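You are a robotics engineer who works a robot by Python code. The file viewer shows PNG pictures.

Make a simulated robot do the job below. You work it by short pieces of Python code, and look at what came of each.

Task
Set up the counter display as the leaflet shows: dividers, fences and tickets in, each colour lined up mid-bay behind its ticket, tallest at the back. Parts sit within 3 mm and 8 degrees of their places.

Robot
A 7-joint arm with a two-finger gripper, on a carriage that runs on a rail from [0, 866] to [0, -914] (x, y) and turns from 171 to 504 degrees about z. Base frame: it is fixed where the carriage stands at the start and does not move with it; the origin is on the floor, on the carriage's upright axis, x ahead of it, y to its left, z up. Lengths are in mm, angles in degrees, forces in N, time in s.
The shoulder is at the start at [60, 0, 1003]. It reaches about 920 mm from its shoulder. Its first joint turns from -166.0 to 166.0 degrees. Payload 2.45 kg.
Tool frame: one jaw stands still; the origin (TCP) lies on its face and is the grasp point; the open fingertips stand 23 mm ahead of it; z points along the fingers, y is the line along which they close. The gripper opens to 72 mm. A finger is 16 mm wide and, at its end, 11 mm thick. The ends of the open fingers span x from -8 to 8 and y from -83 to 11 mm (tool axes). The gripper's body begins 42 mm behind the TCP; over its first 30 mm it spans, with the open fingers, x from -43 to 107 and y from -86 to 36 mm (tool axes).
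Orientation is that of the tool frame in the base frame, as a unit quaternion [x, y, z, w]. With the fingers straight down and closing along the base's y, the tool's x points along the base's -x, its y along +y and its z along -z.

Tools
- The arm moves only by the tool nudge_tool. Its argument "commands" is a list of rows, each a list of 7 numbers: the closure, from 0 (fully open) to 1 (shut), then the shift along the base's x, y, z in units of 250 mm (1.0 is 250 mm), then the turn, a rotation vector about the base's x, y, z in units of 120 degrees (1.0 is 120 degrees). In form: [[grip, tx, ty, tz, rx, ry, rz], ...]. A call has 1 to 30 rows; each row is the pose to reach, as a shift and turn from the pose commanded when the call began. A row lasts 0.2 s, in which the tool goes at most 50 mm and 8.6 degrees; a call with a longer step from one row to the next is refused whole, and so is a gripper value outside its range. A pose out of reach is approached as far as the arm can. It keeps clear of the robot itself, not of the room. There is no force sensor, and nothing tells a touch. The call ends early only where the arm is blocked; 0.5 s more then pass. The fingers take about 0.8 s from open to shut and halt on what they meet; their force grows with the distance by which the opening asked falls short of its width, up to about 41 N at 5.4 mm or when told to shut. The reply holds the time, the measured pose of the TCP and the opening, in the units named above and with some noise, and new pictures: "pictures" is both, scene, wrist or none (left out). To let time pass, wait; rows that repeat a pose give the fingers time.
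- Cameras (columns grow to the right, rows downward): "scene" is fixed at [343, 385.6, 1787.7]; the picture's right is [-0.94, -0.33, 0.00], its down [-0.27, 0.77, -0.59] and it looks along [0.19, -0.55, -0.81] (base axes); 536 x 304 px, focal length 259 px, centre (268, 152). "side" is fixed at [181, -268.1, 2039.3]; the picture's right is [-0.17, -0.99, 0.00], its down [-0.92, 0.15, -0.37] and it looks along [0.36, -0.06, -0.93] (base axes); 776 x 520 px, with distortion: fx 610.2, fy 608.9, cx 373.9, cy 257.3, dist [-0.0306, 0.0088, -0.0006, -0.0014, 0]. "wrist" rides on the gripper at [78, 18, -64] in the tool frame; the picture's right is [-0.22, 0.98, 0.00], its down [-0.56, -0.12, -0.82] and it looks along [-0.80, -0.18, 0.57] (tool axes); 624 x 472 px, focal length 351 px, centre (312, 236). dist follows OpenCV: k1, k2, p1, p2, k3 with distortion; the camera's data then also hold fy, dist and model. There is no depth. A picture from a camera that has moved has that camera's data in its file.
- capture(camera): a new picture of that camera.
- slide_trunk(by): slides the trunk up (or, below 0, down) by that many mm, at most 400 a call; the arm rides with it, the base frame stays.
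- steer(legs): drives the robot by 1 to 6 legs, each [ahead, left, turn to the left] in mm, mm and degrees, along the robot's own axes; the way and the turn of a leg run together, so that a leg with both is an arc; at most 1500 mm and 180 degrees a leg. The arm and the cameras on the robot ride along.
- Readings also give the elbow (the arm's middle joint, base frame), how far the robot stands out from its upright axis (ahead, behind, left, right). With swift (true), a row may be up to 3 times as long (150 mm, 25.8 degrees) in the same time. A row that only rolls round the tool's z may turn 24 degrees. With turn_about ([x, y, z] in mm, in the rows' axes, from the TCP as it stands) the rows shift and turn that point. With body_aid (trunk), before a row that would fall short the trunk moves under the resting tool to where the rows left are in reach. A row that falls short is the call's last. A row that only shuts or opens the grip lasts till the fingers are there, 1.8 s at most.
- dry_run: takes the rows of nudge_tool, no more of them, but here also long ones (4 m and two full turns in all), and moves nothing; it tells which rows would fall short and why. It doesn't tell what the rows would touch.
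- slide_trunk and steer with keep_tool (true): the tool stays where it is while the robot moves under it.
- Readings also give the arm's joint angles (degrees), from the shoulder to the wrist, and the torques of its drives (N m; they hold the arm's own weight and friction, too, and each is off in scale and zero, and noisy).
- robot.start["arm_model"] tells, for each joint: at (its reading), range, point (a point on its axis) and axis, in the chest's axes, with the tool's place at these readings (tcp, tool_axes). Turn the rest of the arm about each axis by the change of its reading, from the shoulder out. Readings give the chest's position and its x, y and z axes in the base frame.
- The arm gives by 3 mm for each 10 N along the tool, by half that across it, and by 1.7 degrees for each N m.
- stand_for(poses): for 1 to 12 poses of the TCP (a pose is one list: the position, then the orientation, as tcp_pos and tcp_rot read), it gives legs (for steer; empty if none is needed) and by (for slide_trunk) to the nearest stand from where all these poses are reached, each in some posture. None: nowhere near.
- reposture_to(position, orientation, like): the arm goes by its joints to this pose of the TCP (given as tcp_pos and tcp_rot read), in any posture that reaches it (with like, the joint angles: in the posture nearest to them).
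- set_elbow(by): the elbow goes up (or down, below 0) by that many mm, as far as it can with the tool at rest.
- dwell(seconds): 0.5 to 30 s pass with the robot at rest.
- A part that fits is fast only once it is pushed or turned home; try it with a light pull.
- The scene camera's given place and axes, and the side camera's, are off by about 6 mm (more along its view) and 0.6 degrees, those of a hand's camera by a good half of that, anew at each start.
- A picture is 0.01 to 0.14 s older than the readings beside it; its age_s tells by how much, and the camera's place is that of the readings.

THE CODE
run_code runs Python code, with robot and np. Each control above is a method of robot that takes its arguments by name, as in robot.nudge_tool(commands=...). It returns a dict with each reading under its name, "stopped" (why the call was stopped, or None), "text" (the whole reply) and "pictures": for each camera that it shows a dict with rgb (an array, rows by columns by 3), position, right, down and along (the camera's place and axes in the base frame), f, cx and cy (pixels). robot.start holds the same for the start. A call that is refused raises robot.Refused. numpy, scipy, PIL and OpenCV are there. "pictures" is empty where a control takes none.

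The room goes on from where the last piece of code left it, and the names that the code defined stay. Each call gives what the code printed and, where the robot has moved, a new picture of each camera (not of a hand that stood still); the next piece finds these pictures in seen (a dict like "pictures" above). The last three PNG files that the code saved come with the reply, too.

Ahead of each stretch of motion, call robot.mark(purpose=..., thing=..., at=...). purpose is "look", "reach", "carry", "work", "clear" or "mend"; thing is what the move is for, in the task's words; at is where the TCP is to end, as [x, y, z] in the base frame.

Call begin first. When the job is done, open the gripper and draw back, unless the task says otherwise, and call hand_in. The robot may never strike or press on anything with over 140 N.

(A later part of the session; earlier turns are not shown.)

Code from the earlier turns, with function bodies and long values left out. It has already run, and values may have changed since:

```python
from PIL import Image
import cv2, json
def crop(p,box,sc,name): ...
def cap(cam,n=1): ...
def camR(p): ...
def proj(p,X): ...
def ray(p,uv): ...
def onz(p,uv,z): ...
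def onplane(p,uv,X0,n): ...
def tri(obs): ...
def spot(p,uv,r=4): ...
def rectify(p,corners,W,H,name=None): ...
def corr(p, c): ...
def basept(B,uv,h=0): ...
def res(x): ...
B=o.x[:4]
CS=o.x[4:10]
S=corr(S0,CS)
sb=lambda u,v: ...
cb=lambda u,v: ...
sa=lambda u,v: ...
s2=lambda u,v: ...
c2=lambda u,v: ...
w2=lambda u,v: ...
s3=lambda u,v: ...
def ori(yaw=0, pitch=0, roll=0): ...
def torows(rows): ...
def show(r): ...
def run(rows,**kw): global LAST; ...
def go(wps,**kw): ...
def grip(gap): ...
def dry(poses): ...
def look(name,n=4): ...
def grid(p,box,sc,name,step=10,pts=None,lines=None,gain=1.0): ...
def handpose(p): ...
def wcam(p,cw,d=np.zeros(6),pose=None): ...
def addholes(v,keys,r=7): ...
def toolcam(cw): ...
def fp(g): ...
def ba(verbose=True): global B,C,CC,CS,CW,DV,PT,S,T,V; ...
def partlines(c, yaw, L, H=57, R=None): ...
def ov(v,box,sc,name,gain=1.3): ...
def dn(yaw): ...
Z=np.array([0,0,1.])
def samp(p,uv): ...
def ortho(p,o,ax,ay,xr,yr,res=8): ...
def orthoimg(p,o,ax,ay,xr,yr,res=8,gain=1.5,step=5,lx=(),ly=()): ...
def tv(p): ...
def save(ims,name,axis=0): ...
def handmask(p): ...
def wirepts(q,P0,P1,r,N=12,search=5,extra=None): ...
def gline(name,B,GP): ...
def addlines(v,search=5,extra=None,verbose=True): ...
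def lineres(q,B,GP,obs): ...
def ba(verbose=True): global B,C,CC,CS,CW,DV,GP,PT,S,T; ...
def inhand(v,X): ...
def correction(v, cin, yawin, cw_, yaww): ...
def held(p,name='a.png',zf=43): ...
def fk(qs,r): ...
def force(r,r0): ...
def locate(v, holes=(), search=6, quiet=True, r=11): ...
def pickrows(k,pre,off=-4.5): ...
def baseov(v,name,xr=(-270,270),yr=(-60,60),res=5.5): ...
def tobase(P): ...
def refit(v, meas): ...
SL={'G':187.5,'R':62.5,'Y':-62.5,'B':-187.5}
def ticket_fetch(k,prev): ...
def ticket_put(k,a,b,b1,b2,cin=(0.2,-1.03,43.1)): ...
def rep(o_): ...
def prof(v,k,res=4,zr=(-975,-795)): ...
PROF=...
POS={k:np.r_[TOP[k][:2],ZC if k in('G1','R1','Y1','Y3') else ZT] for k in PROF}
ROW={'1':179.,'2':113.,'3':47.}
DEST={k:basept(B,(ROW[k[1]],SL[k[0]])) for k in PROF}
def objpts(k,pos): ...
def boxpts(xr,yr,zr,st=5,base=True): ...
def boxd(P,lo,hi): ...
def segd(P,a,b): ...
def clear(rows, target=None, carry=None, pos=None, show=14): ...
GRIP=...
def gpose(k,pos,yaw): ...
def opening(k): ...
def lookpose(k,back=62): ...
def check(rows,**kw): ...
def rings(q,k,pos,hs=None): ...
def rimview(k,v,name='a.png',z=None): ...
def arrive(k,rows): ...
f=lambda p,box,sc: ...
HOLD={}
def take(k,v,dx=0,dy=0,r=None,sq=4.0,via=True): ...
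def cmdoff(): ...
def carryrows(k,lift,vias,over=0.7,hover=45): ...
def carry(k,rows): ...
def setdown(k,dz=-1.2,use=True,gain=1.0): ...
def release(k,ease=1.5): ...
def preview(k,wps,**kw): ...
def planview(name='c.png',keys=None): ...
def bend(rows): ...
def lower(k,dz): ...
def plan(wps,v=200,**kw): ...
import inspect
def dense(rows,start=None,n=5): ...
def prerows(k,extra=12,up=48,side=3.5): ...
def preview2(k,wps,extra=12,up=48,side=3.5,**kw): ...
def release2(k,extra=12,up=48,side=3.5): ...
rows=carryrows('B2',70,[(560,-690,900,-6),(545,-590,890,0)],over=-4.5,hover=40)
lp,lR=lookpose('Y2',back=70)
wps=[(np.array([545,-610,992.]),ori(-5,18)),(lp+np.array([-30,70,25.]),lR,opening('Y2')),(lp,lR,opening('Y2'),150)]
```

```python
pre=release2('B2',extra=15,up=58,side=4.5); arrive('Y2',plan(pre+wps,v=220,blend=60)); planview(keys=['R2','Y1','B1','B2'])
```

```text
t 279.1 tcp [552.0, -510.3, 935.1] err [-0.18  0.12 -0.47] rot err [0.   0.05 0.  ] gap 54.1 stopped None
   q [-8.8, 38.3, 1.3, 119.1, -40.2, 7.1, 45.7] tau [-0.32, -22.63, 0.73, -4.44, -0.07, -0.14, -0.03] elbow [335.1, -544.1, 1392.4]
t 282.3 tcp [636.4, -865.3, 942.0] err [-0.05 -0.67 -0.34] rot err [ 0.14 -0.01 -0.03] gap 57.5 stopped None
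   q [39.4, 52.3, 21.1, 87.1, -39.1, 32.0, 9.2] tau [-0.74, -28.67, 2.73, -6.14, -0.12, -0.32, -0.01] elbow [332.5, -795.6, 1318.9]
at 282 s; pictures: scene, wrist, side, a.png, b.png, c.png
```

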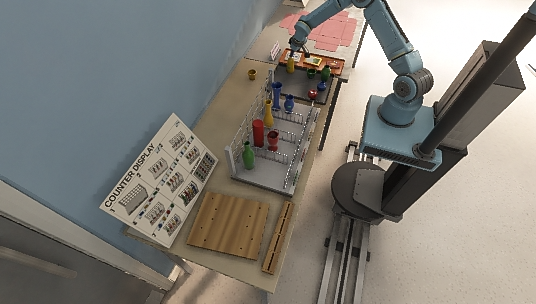

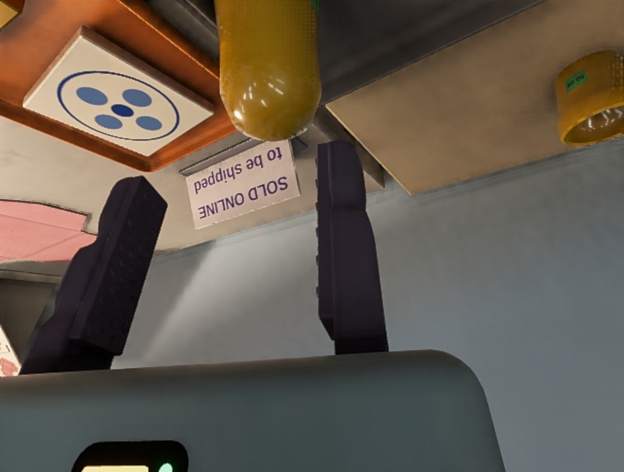

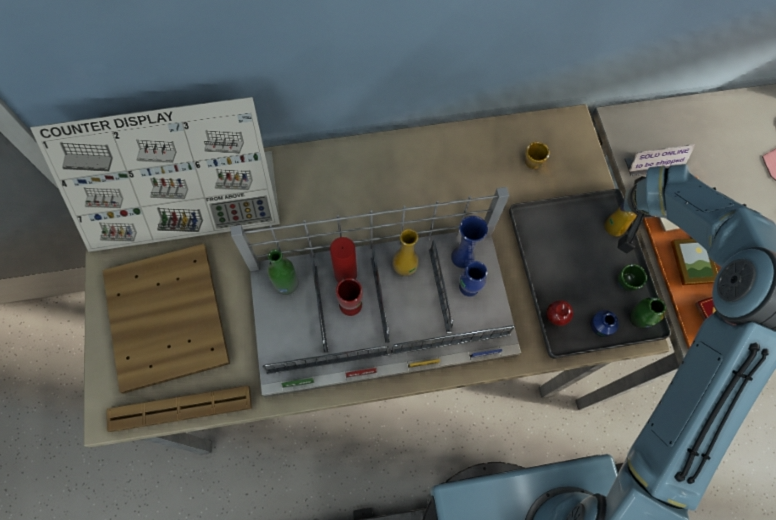

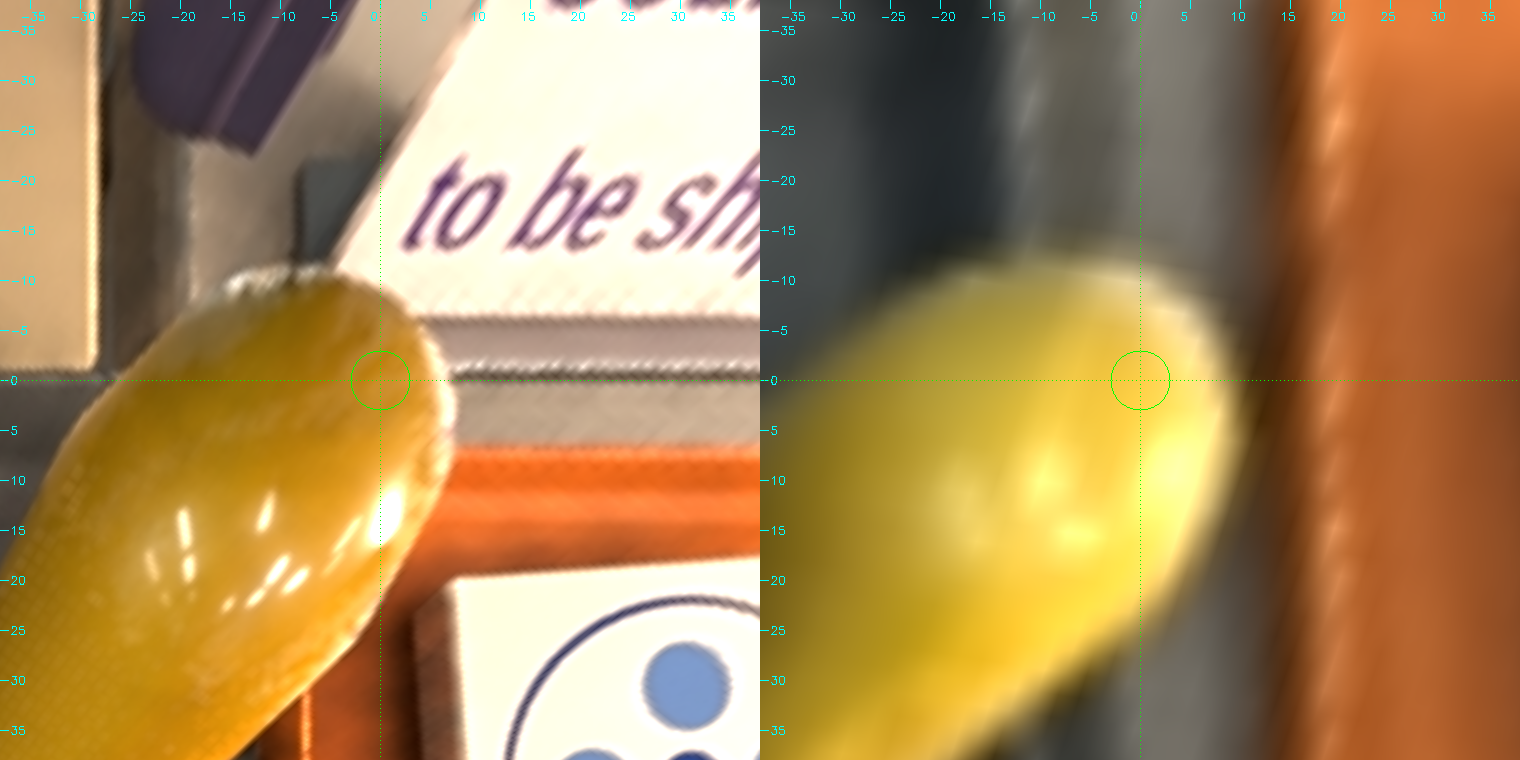

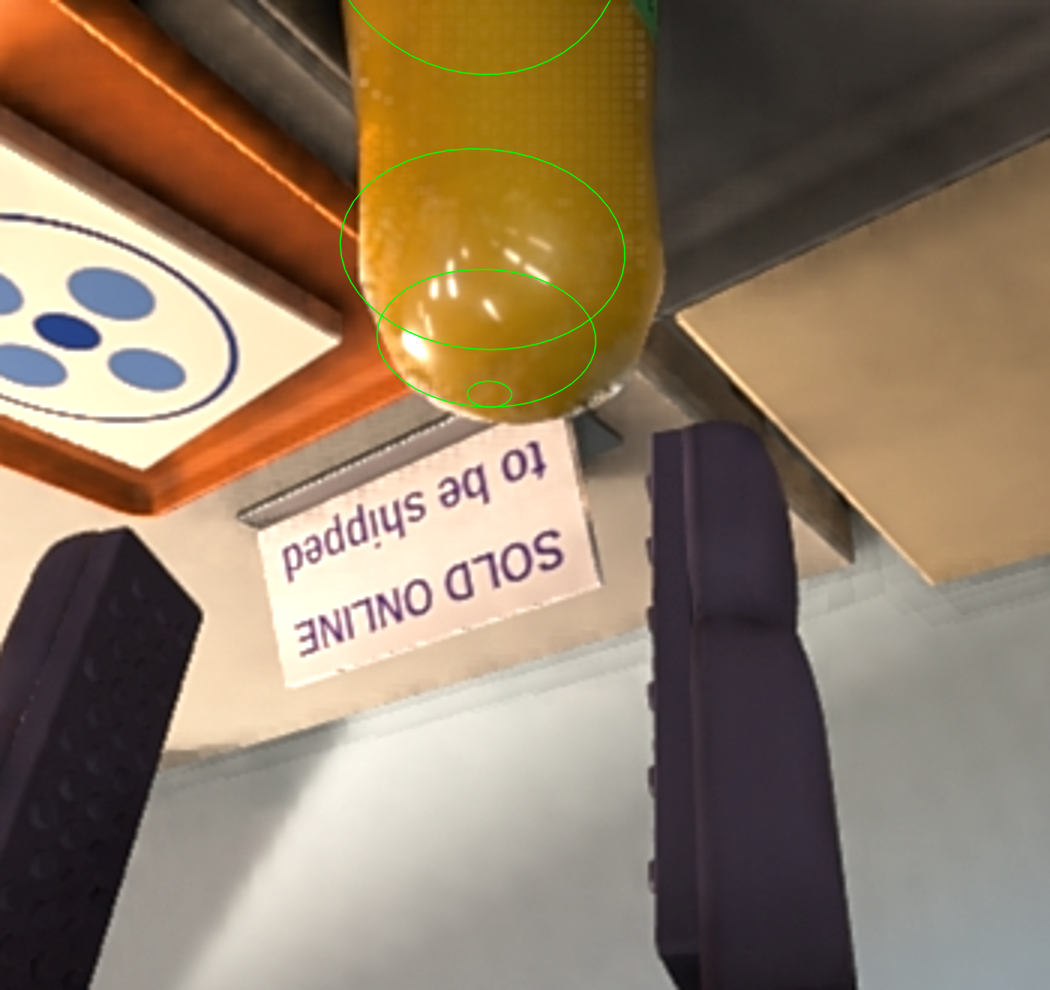

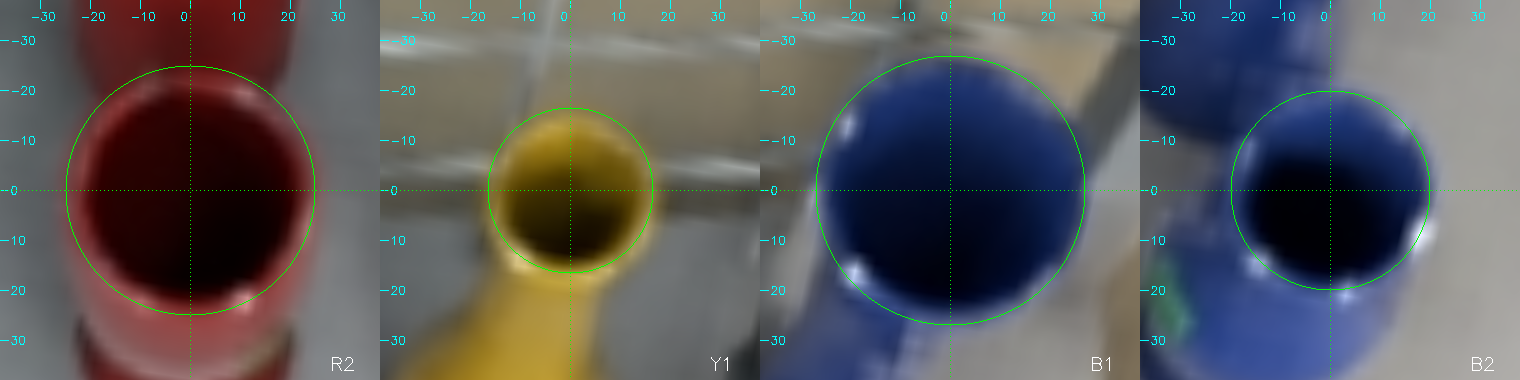

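```python
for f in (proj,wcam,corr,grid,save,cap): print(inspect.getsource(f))
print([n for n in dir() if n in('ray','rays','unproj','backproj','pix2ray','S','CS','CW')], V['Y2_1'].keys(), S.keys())
ims=[]
for q,c in((V['Y2_1'],None),(V['B2_1'],None),(V['B2_2'],None),(S,None)):
    pts=np.concatenate(rings(q,'Y2',POS['Y2'])); x0,y0=pts.min(0); x1,y1=pts.max(0); cx,cy=(x0+x1)/2,(y0+y1)/2; h=max(x1-x0,y1-y0)*.65
    M=np.array([[380/h,0,380-cx*380/h],[0,380/h,380-cy*380/h]]); im=cv2.warpAffine(np.clip(q['rgb']*1.3,0,255).astype(np.uint8),M,(760,760),flags=cv2.INTER_CUBIC)
    for L in rings(q,'Y2',POS['Y2']): cv2.polylines(im,[(L@M[:,:2].T+M[:,2]).round().astype(np.int32)],False,(0,255,0),1)
    ims.append(im)
Image.fromarray(np.concatenate([np.concatenate(ims[:2],1),np.concatenate(ims[2:],1)],0)).save('a.png')
```

```text
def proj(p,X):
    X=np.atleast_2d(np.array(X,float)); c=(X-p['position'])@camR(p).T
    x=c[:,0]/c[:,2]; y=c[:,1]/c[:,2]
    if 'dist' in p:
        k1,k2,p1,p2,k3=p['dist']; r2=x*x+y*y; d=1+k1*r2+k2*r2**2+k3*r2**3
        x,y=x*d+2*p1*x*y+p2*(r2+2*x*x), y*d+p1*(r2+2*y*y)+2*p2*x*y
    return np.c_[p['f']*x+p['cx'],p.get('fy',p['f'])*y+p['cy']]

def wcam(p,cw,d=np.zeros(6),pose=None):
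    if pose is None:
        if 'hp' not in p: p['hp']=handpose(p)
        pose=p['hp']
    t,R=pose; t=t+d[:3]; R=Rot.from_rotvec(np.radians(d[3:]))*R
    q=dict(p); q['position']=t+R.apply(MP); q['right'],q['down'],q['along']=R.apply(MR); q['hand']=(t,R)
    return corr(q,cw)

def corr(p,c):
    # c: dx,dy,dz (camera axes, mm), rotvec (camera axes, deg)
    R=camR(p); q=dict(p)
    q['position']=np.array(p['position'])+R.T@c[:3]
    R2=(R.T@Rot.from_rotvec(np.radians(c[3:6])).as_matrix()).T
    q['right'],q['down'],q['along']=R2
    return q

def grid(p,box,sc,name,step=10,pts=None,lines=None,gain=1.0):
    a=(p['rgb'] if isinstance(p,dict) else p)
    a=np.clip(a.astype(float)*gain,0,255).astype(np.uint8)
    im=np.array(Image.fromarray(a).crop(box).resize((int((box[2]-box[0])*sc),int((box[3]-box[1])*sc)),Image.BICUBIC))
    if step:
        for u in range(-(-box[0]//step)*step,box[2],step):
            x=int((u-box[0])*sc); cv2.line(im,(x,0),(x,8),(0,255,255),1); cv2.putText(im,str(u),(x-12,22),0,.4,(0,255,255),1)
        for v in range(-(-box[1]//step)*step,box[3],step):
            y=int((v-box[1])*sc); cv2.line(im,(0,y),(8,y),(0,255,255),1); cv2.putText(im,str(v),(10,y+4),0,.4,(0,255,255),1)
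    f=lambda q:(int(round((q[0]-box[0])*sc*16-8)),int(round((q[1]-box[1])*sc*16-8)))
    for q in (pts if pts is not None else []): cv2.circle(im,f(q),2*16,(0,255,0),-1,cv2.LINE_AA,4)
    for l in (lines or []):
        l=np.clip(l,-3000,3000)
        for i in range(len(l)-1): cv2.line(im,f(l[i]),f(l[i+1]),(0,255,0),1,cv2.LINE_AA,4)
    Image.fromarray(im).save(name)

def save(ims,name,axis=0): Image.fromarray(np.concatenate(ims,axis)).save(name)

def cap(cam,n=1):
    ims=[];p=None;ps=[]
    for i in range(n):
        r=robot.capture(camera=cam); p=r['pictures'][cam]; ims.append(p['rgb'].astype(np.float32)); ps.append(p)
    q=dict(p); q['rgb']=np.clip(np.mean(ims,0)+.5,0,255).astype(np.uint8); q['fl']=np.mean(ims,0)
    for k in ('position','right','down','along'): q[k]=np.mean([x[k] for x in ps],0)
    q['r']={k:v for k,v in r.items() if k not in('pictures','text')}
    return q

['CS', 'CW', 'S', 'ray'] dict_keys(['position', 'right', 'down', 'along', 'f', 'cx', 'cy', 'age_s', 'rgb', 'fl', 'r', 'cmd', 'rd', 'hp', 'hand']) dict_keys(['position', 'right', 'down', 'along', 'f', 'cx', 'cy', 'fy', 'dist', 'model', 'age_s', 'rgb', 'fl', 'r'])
at 282 s; pictures: a.png
```

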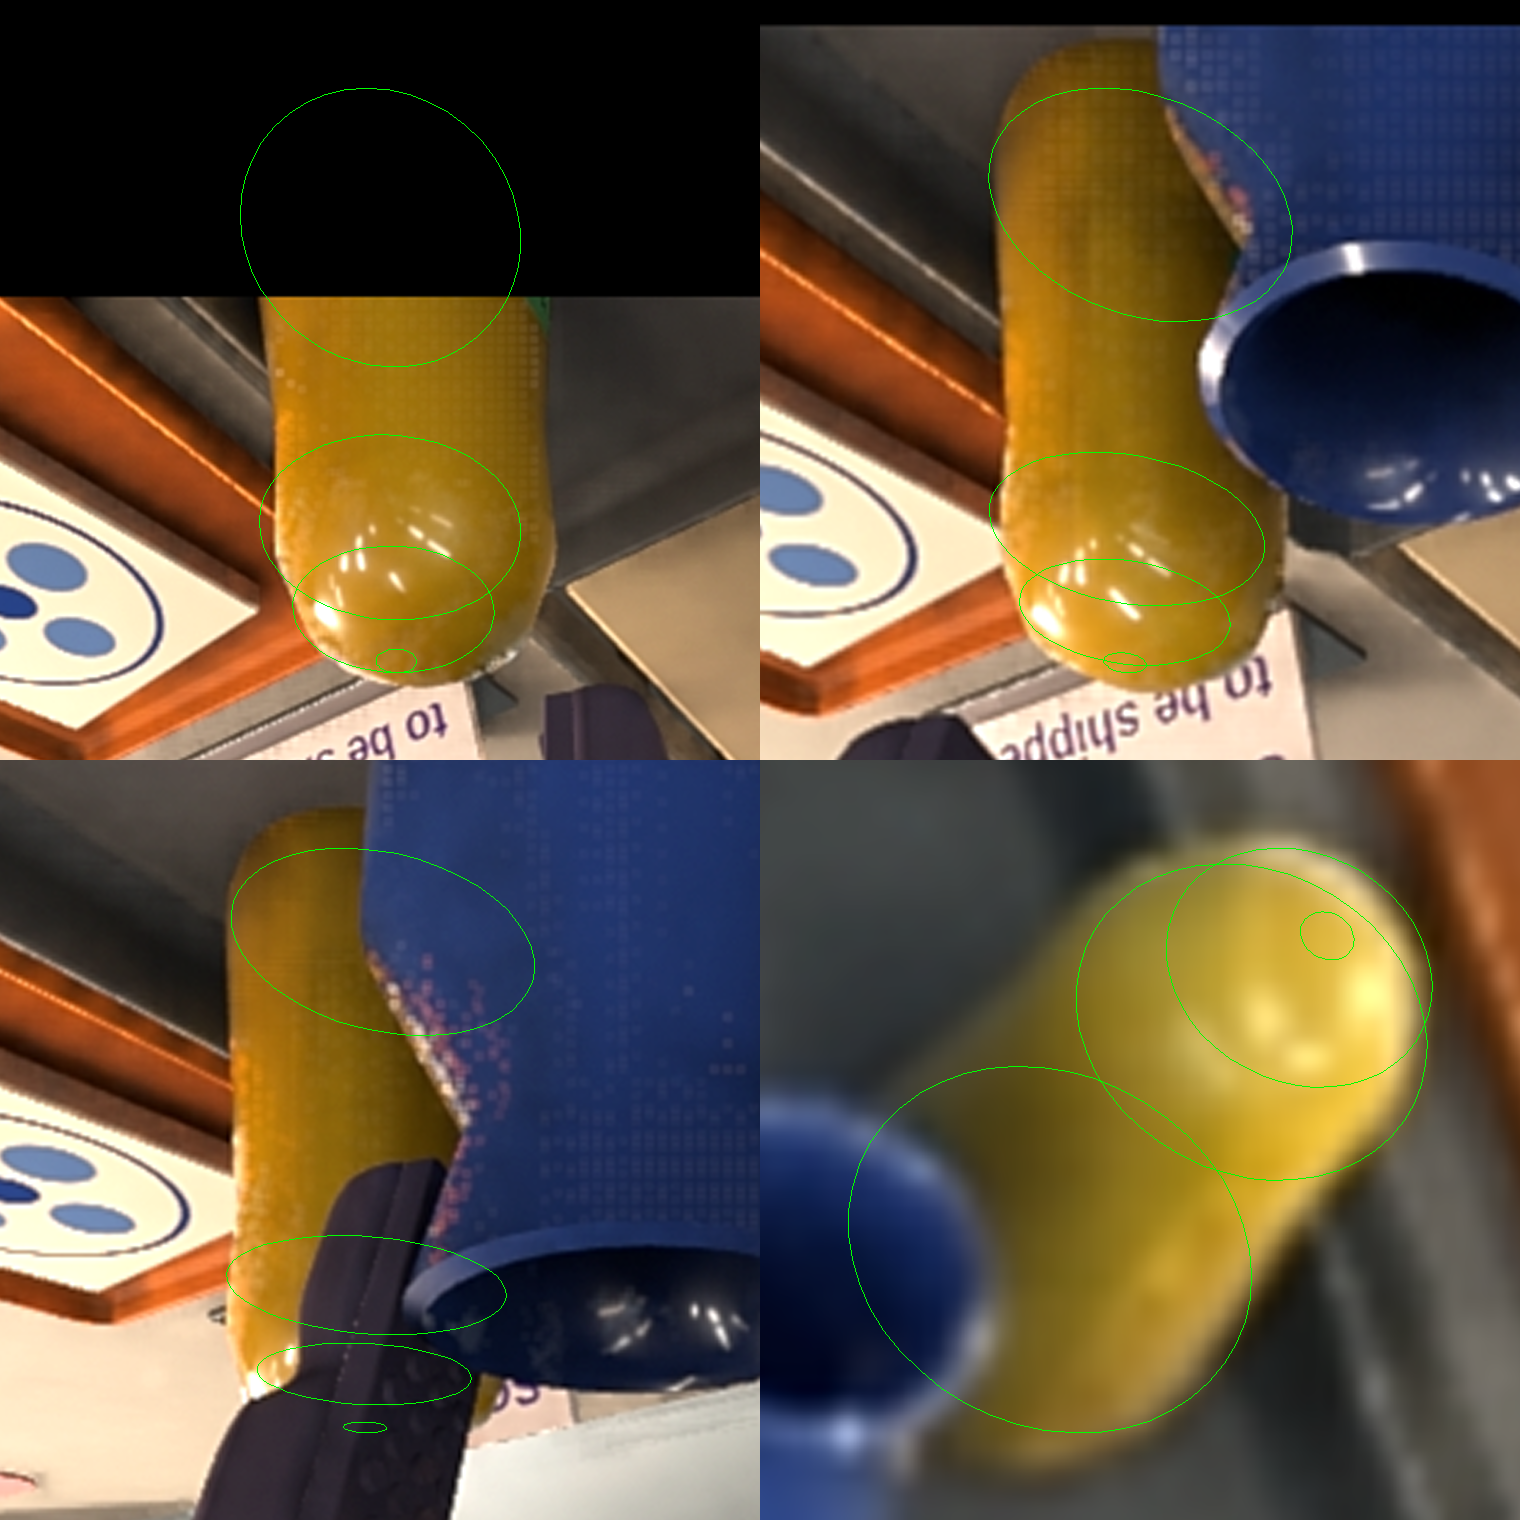

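```python
from scipy.optimize import least_squares
def panelM(q,k):
    pts=np.concatenate(rings(q,k,POS[k])); x0,y0=pts.min(0); x1,y1=pts.max(0); cx,cy=(x0+x1)/2,(y0+y1)/2; h=max(x1-x0,y1-y0)*.65
    return np.array([[380/h,0,380-cx*380/h],[0,380/h,380-cy*380/h]])
def panels(k,qs,pos=None,prof=None,name='a.png',gain=1.3):
    ims=[]; a=np.linspace(0,2*np.pi,48)
    for q in qs:
        M=panelM(q,k); im=cv2.warpAffine(np.clip(q['rgb']*gain,0,255).astype(np.uint8),M,(760,760),flags=cv2.INTER_CUBIC)
        P=POS[k] if pos is None else pos
        for h,r in (PROF[k] if prof is None else prof):
            L=proj(q,P+np.c_[np.cos(a)*r,np.sin(a)*r,np.full(48,h)]); cv2.polylines(im,[((L-.5)@M[:,:2].T+M[:,2]).round().astype(np.int32)],False,(0,255,0),1)
        ims.append(im)
    while len(ims)%2: ims.append(ims[0]*0)
    save([np.concatenate(ims[i:i+2],1) for i in range(0,len(ims),2)],name)
def silrays(k,qs,PTS):
    O=[];Dr=[];I=[]
    for i,(q,pts) in enumerate(zip(qs,PTS)):
        M=panelM(q,k)
        for u,v in pts:
            uv=(np.array([u%760,v%760])-M[:,2])/M[0,0]+.5; d=ray(q,*uv) if len(inspect.signature(ray).parameters)==3 else ray(q,uv)
            d=np.array(d[-1] if isinstance(d,tuple) else d,float).ravel(); O.append(q['position']); Dr.append(d/np.linalg.norm(d)); I.append(i)
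    return np.array(O),np.array(Dr),np.array(I)
def sildist(O,Dr,c,h,r):
    # signed distance of each ray from a solid of revolution (positive outside)
    t0=((c+h.mean()*Z-O)*Dr).sum(1); T=t0[:,None]+np.linspace(-80,80,321); P=O[:,None]+T[...,None]*Dr[:,None]-c
    rho=np.hypot(P[...,0],P[...,1]); z=P[...,2]; poly=np.c_[np.r_[0,r,0],np.r_[h[0],h,h[-1]]]; best=np.full(rho.shape,1e9)
    for a,b in zip(poly[:-1],poly[1:]):
        e=b-a; s=np.clip(((rho-a[0])*e[0]+(z-a[1])*e[1])/max(e@e,1e-9),0,1); best=np.minimum(best,np.hypot(rho-a[0]-s*e[0],z-a[1]-s*e[1]))
    ins=(z>h[0])&(z<h[-1])&(rho<np.interp(z,h,r)); return np.where(ins,-best,best).min(1)
qs=[V['Y2_1'],V['B2_1'],V['B2_2'],S]
PTS=[[(262,300),(272,400),(274,500),(279,570),(300,628),(350,672),(415,686),(480,672),(530,628),(555,550),(549,450),(549,340)],
[(1130,39),(1080,42),(1030,68),(1002,115),(996,180),(1001,300),(1005,420),(1002,520),(1008,600),(1035,650),(1090,683),(1150,692),(1215,677),(1262,635),(1283,570),(1286,510)],
[(340,807),(290,815),(245,848),(228,900),(231,1000),(234,1130),(231,1250),(231,1330),(244,1390)],
[(890,1085),(1000,980),(1100,885),(1200,838),(1300,835),(1380,880),(1420,970),(1412,1070),(1360,1160),(1260,1290),(1170,1410),(1050,1472),(960,1462)]]
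O_,D_,I_=silrays('Y2',qs,PTS)
def profY(x):
    a=np.linspace(0,1.5,7); return np.r_[0,30,50,x[6]+np.sin(a)*x[7]],np.r_[x[2],x[3],x[4],np.cos(a)*x[5]]
def res(x): return sildist(O_,D_,POS['Y2']+np.array([x[0],x[1],0]),*profY(x))*np.where(I_==3,.6,1)
s=least_squares(res,[-3,5,25,23,21,20,68,20],diff_step=1e-2); print(s.x.round(1),res(s.x).round(1))
cov=np.linalg.inv(s.jac.T@s.jac)*np.mean(s.fun**2); print(np.sqrt(np.diag(cov)).round(2))
panels('Y2',qs,POS['Y2']+np.array([s.x[0],s.x[1],0]),list(zip(*profY(s.x))))
```

```text
[-3.6  7.3 25.1 22.4 20.6 20.  73.1 16.8] [-0.6 -0.6 -0.3 -0.5 -0.2 -0.3 -0.7 -0.7 -0.5  0.4  0.4  0.3 -0.  -0.1 -0.4 -0.8 -0.4 -0.5 -0.5 -0.7 -0.1  0.9  0.6  0.1 -0.3 -0.5 -0.   0.1 -0.1
  0.  -0.1  0.6  0.4  0.4  0.3 -0.2  0.2 -0.3  0.2 -0.2 -0.1  0.8  1.2  0.7  0.6  1.1  0.9  0.4  0.4  0.2]
[0.33 0.33 0.34 0.28 0.29 0.23 0.94 0.99]
at 282 s; pictures: a.png
```

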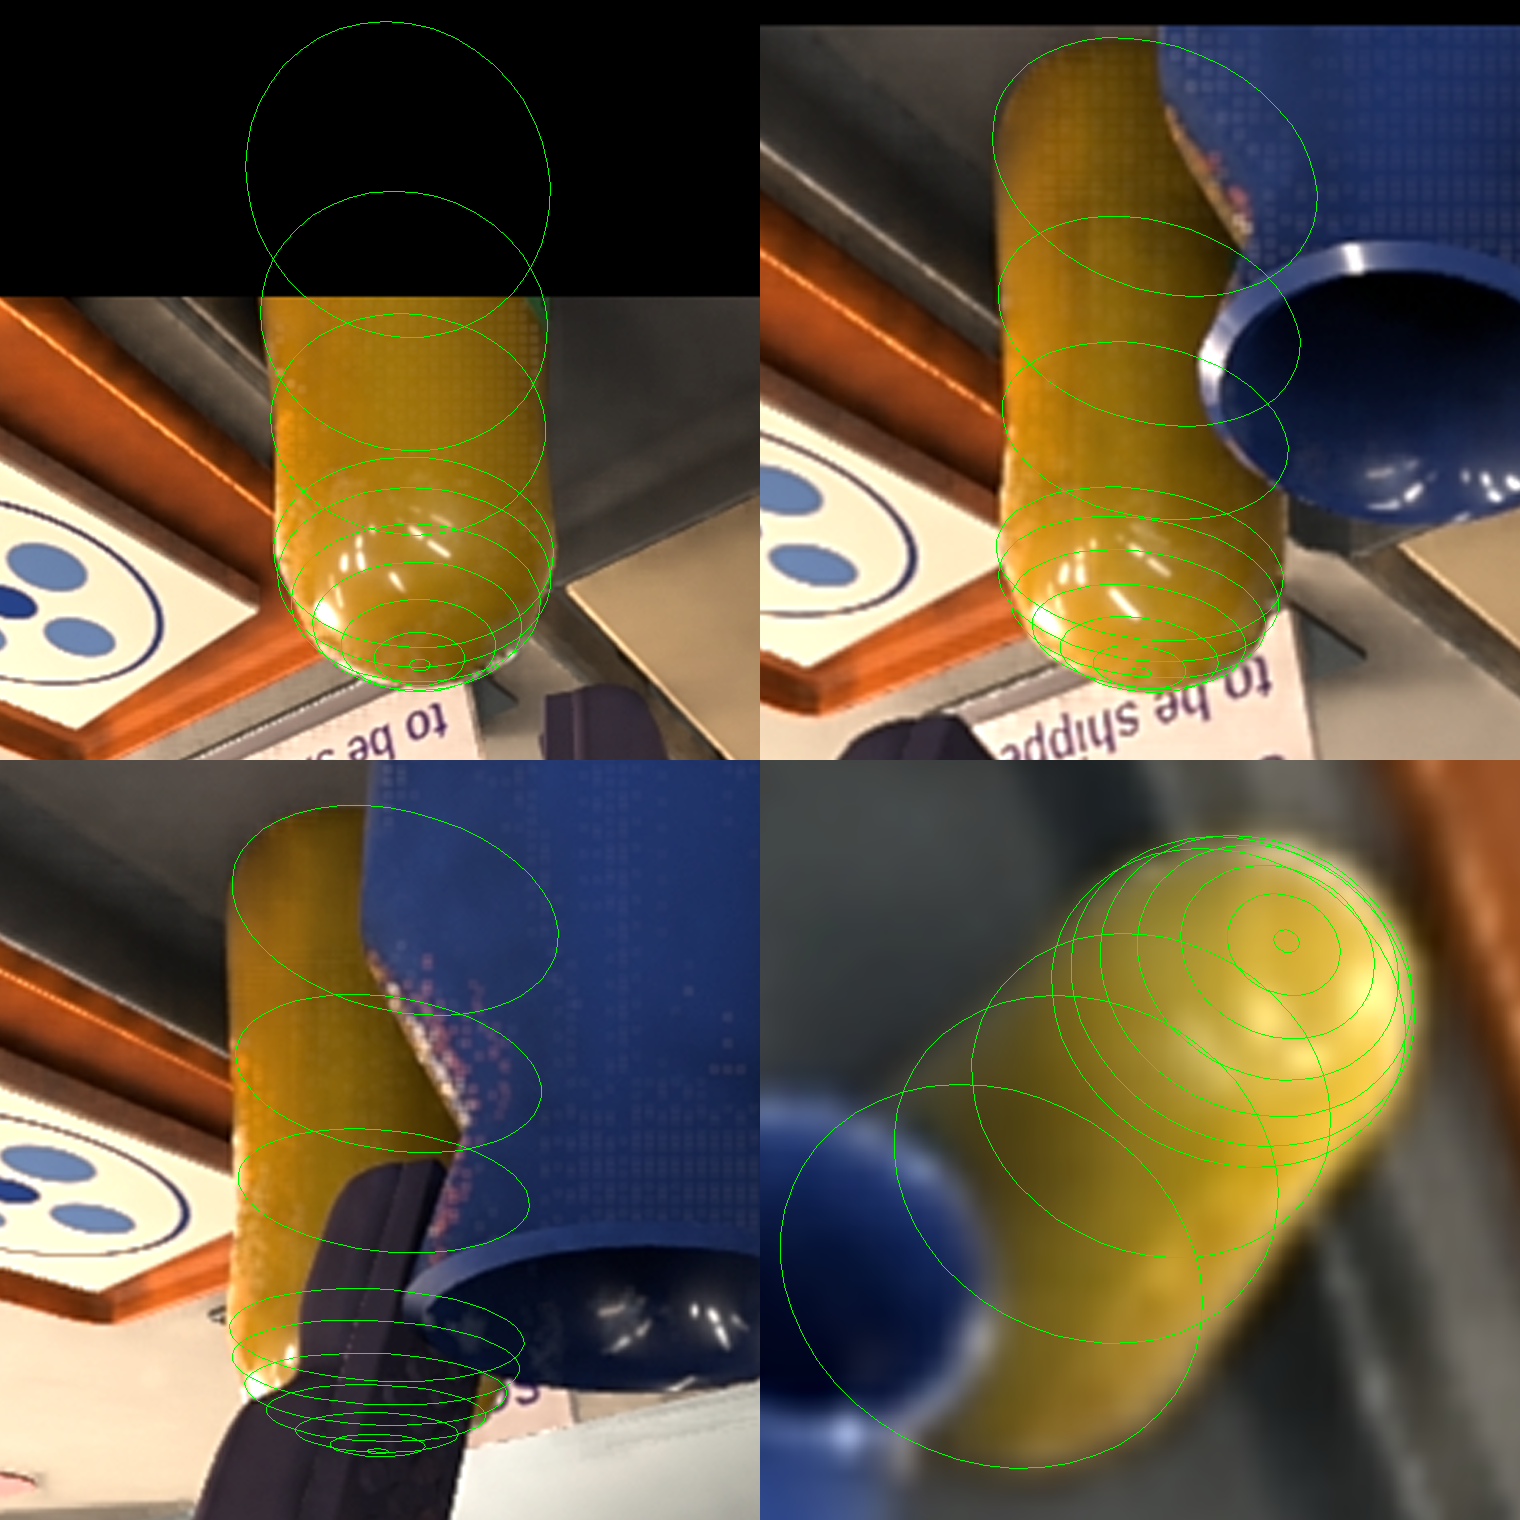

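```python
PROF['Y2']=[(0,25),(30,22.4),(50,20.6),(73,20),(82,16.5),(90,3)]
take('Y2','Y2_1',-3.6,7.2,20.8,sq=4.8)
rows=carryrows('Y2',75,[(560,-760,915,-12),(478,-590,925,-3),(478,-470,925,0),(520,-408,915,0)],over=-4.5)
```

```text
reach 601 
t 284.5 tcp [653.0, -869.9, 876.8] err [ 0.98 -0.94  0.29] rot err [ 0.25 -0.03 -0.01] gap 42.4 stopped None
   q [36.9, 60.1, 18.1, 82.4, -39.3, 27.7, 11.1] tau [-1.03, -29.71, 2.9, -5.62, -0.08, -0.34, -0.03] elbow [363.5, -797.3, 1268.8]
off [0.43 0.49 0.75] tgt [ 550.25 -384.15  906.18]
  reach 600
at 285 s; pictures: scene, wrist, side, b.png
```

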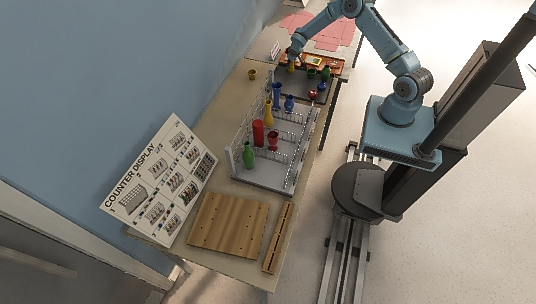

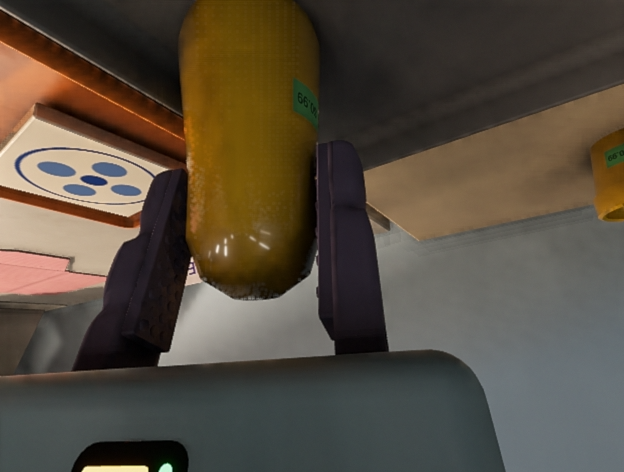

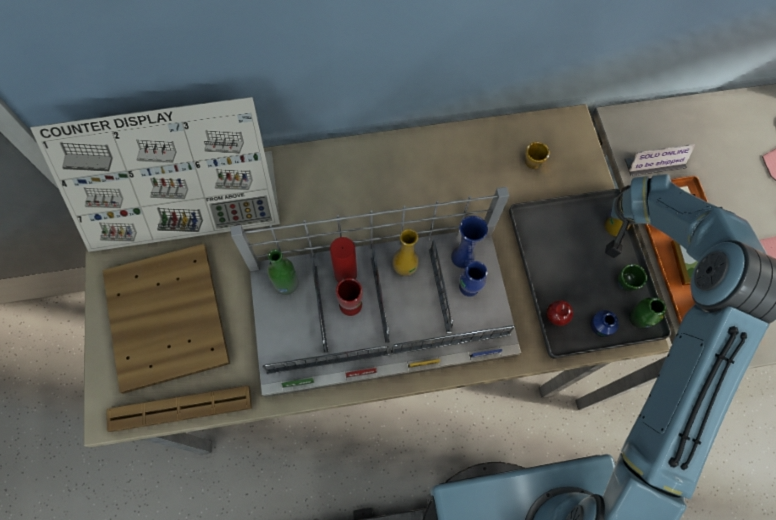

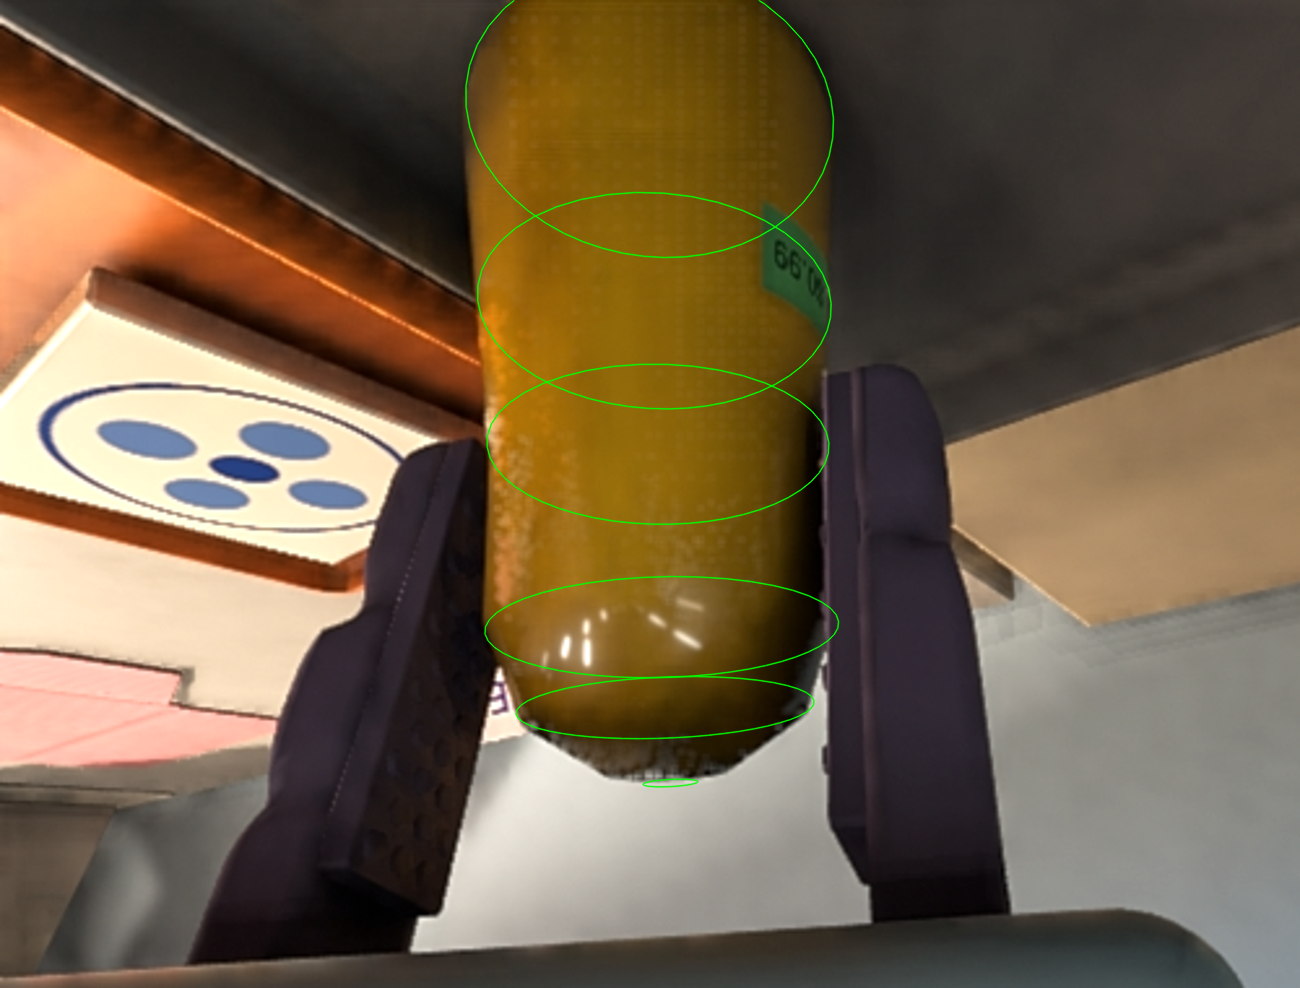

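```python
sub=rows[::max(1,-(-len(rows)//29))]+[rows[-1]]; t_=robot.dry_run(commands=torows(sub))['text']; print(t_)
clear(dense(rows[:-2],n=3),carry=('Y2',HOLD['Y2']['cin'],HOLD['Y2']['ax']),show=25)
if 'every row is in reach' in t_: carry('Y2',rows)
```

```text
every row is in reach
  reach 601 Y1-held 15; div-held 24
t 289.3 tcp [549.9, -384.0, 910.4] err [-0.35  0.15 -0.28] rot err [-0.1  -0.19 -0.13] gap 42.4 stopped None
   q [-27.2, 44.2, -2.9, 111.5, -39.2, 11.4, 58.0] tau [-0.13, -25.47, -0.44, -5.08, -0.14, -0.05, -0.02] elbow [336.6, -446.1, 1363.3]
hand-cmd+off [-0.32  0.91 -0.11] foot [-0.19  0.85  4.55]
at 289 s; pictures: scene, wrist, side, b.png
```

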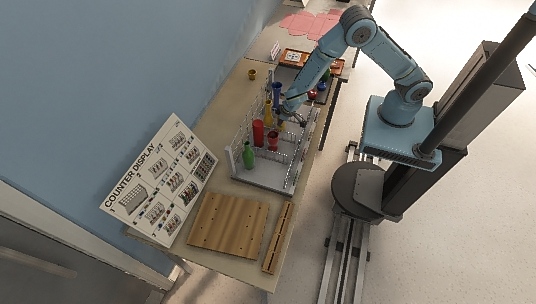

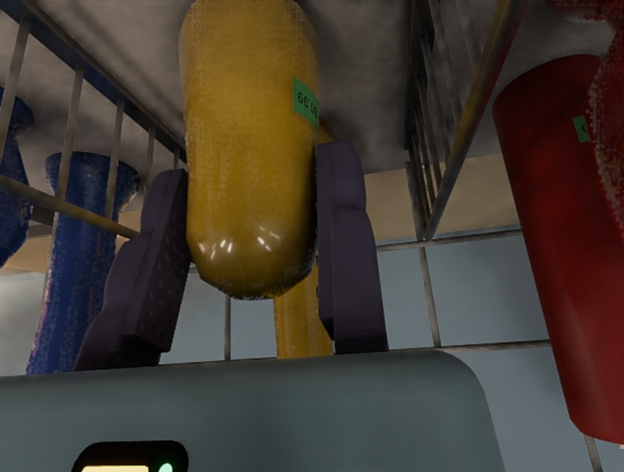

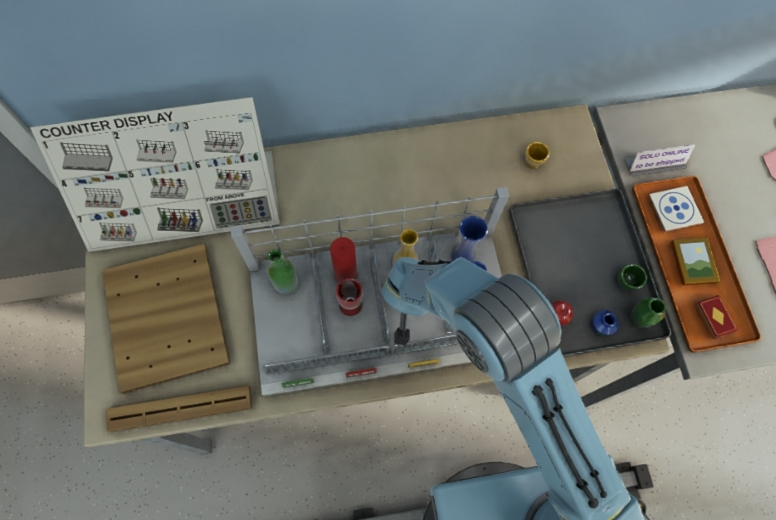

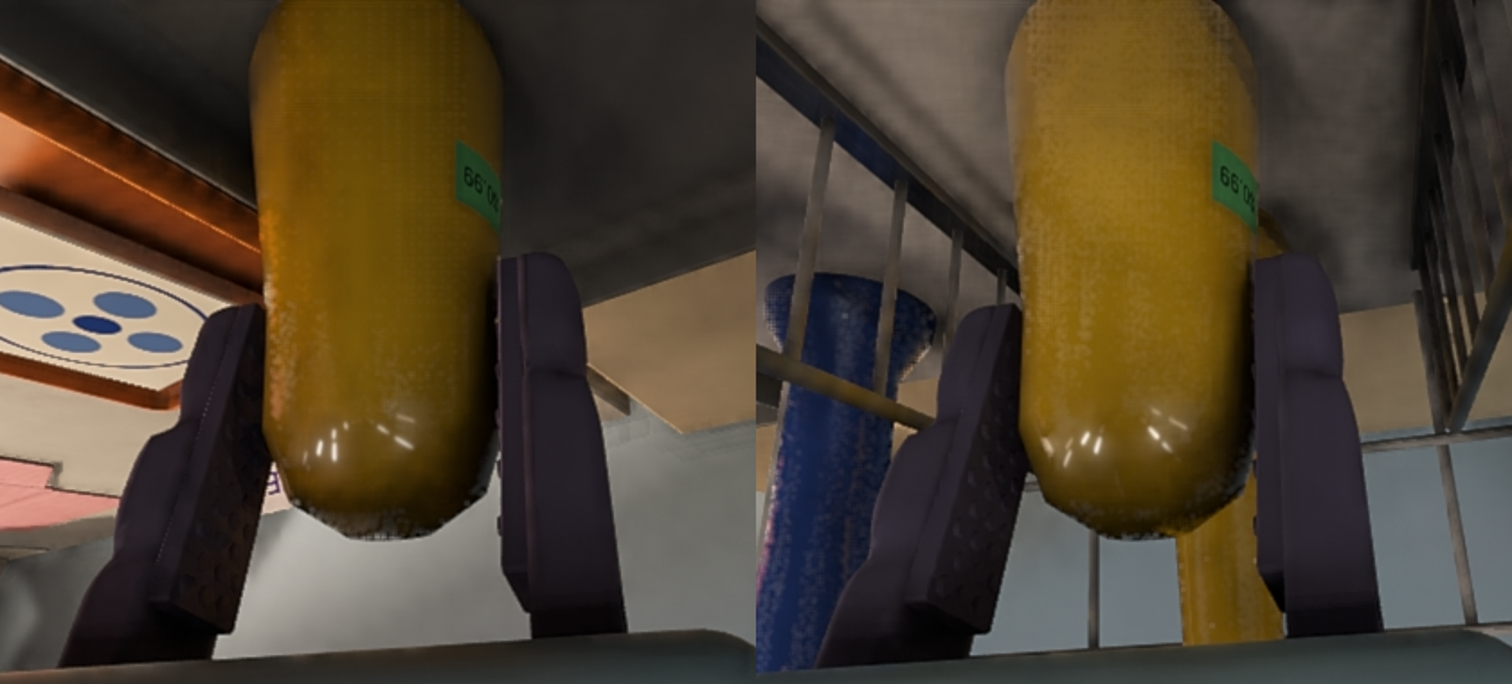

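```python
HOLD['Y2']['tgt']=HOLD['Y2']['tgt']+np.array([.5,-.3,0]); setdown('Y2',dz=-1.9,use=False)
```

```text
t 290.0 tcp [550.2, -385.0, 907.8] err [-0.55 -0.55  3.52] rot err [-0.1  -0.19 -0.13] gap 42.4 stopped None
   q [-27.5, 44.7, -3.4, 111.4, -39.2, 10.7, 58.4] tau [-0.15, -21.51, 0.13, -3.5, -0.14, -0.09, -0.07] elbow [338.5, -443.7, 1358.6]
force [-0.08  0.11  7.7 ]
hand-cmd+off [-0.11  0.62  3.25] foot [0.59 0.15 1.54]
at 290 s; pictures: scene, wrist, side, b.png
```

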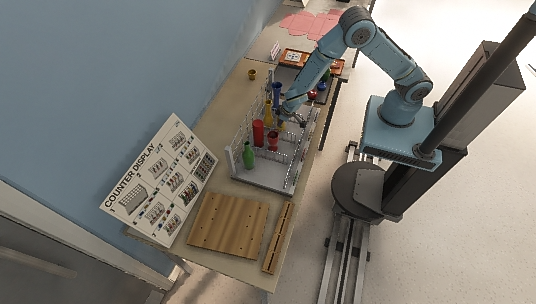

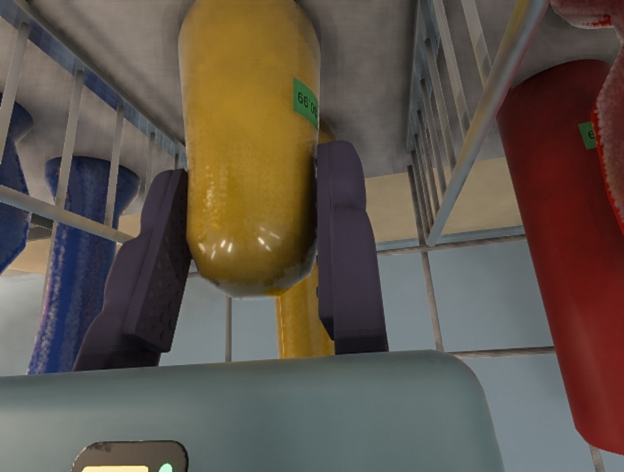

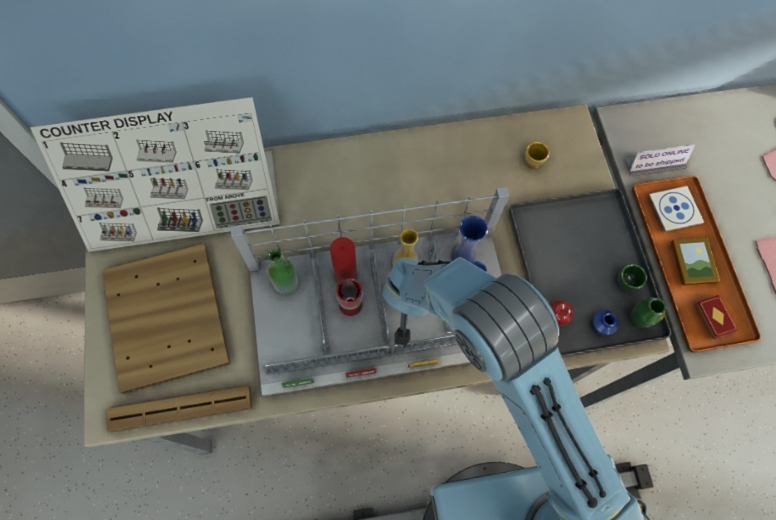

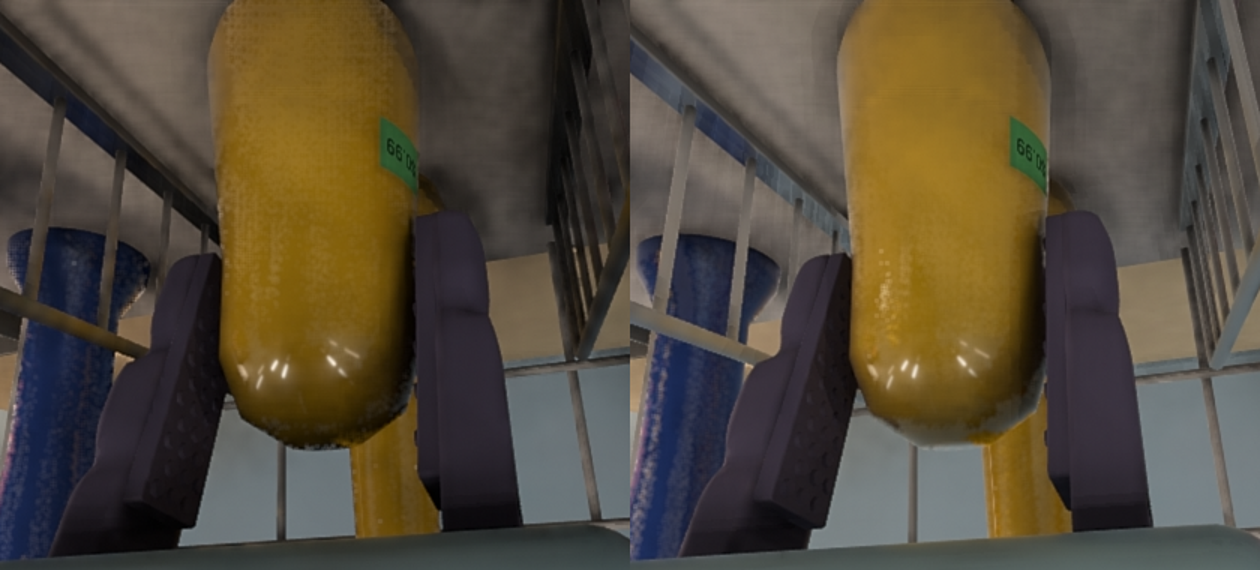

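```python
lp,lR=lookpose('G2',back=78); print(lp)
wps=[(np.array([505,-450,990.]),None),(lp+np.array([15,90,35.]),lR,opening('G2')),(lp,lR,opening('G2'),150)]
preview2('Y2',wps,extra=14,up=72,side=4.5,v=220,blend=60)
g_,R_=gpose('G2',POS['G2'],GRIP['G2'][4]); print(g_); check([(g_,R_,70)],target='G2')
```

```text
[ 419.63 -839.63  941.33]
0 [ 549.5 -381.2  909.5]   reach 480 Y2-fing 1
1 [ 545.6 -379.9  922.2]   reach 479 Y2-fing 5
2 [ 536.8 -380.   949. ]   reach 475 Y2-fing 6
3 [ 527.6 -388.7  970.1]   reach 467 
4 [ 515.2 -419.3  983.3]   reach 454 
5 [ 503.  -460.4  988.3]   reach 431 
6 [ 492.7 -502.5  987.6]   reach 408 
  reach 395 
rows 14
  reach 459 
every row is in reach
[ 437.84 -849.68  865.99]
rows 1
  reach 419 G2-body 10
every row is in reach
at 290 s; pictures: scene, wrist, side
```

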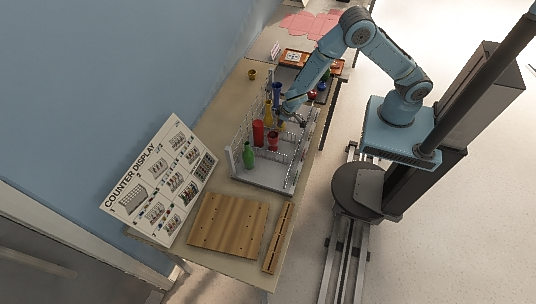

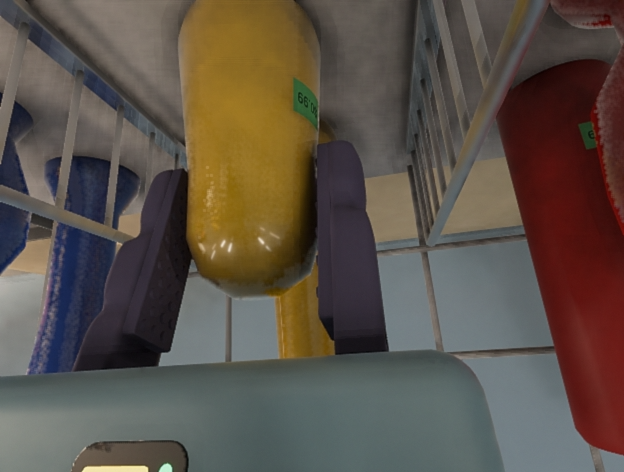

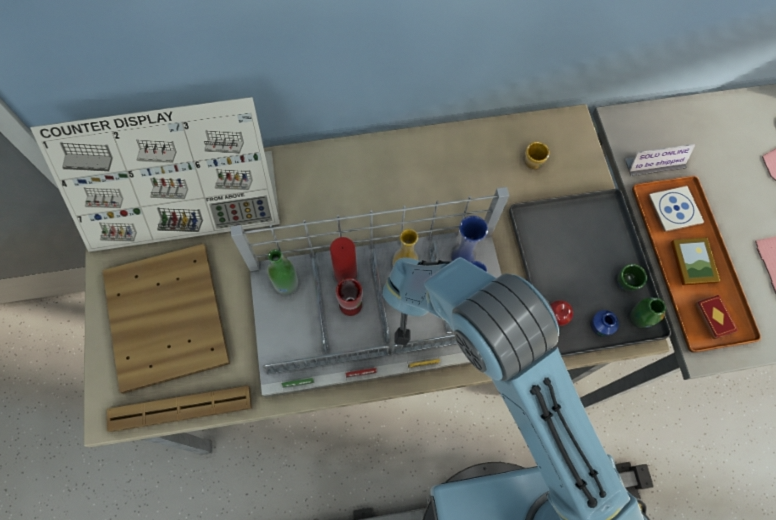

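```python
pre=release2('Y2',extra=14,up=72,side=4.5); arrive('G2',plan(pre+wps,v=220,blend=60))
def ringview(keys,name='c.png',W=48,sc=4):
    Sn=cap('side',5); q=corr(Sn,CS); ims=[]; a=np.linspace(0,2*np.pi,48)
    for k in keys:
        c=basept(B,(ROW[k[1]],SL[k[0]])); c=np.array([c[0],c[1],DEST[k][2]+1.3])
        Ls=[proj(q,c+np.c_[np.cos(a)*r,np.sin(a)*r,np.full(48,h)]) for h,r in PROF[k]]; m=np.concatenate(Ls); cx,cy=(m.min(0)+m.max(0))/2; s_=380/W
        M=np.array([[s_,0,190-cx*s_],[0,s_,190-cy*s_]]); im=cv2.warpAffine(np.clip(q['rgb']*1.5,0,255).astype(np.uint8),M,(380,380),flags=cv2.INTER_CUBIC)
        for L in Ls: cv2.polylines(im,[((L-.5)@M[:,:2].T+M[:,2]).round().astype(np.int32)],False,(0,255,0),1)
        cv2.putText(im,k,(330,370),0,.6,(255,255,255),1); ims.append(im)
    while len(ims)%4 and len(ims)>4: ims.append(ims[0]*0)
    save([np.concatenate(ims[i:i+4],1) for i in range(0,len(ims),4)],name)
ringview(['R2','Y2','B2','Y1'])
```

```text
t 290.7 tcp [549.6, -384.7, 905.4] err [-1.15 -0.25 -0.88] rot err [-0.1  -0.19 -0.13] gap 56.1 stopped None
   q [-27.4, 44.8, -3.4, 111.4, -39.2, 10.6, 58.4] tau [-0.51, -24.64, -0.82, -4.65, -0.11, -0.08, 0.03] elbow [339.0, -442.1, 1360.1]
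t 294.6 tcp [421.3, -840.0, 940.8] err [ 1.67 -0.37 -0.53] rot err [ 0.1  -0.2  -0.05] gap 68.0 stopped None
   q [51.5, 35.3, 17.2, 127.8, -44.0, 6.4, 16.9] tau [-0.76, -20.44, 1.77, -3.71, -0.06, -0.29, -0.01] elbow [233.7, -786.0, 1409.7]
at 295 s; pictures: scene, wrist, side, a.png, b.png, c.png
```

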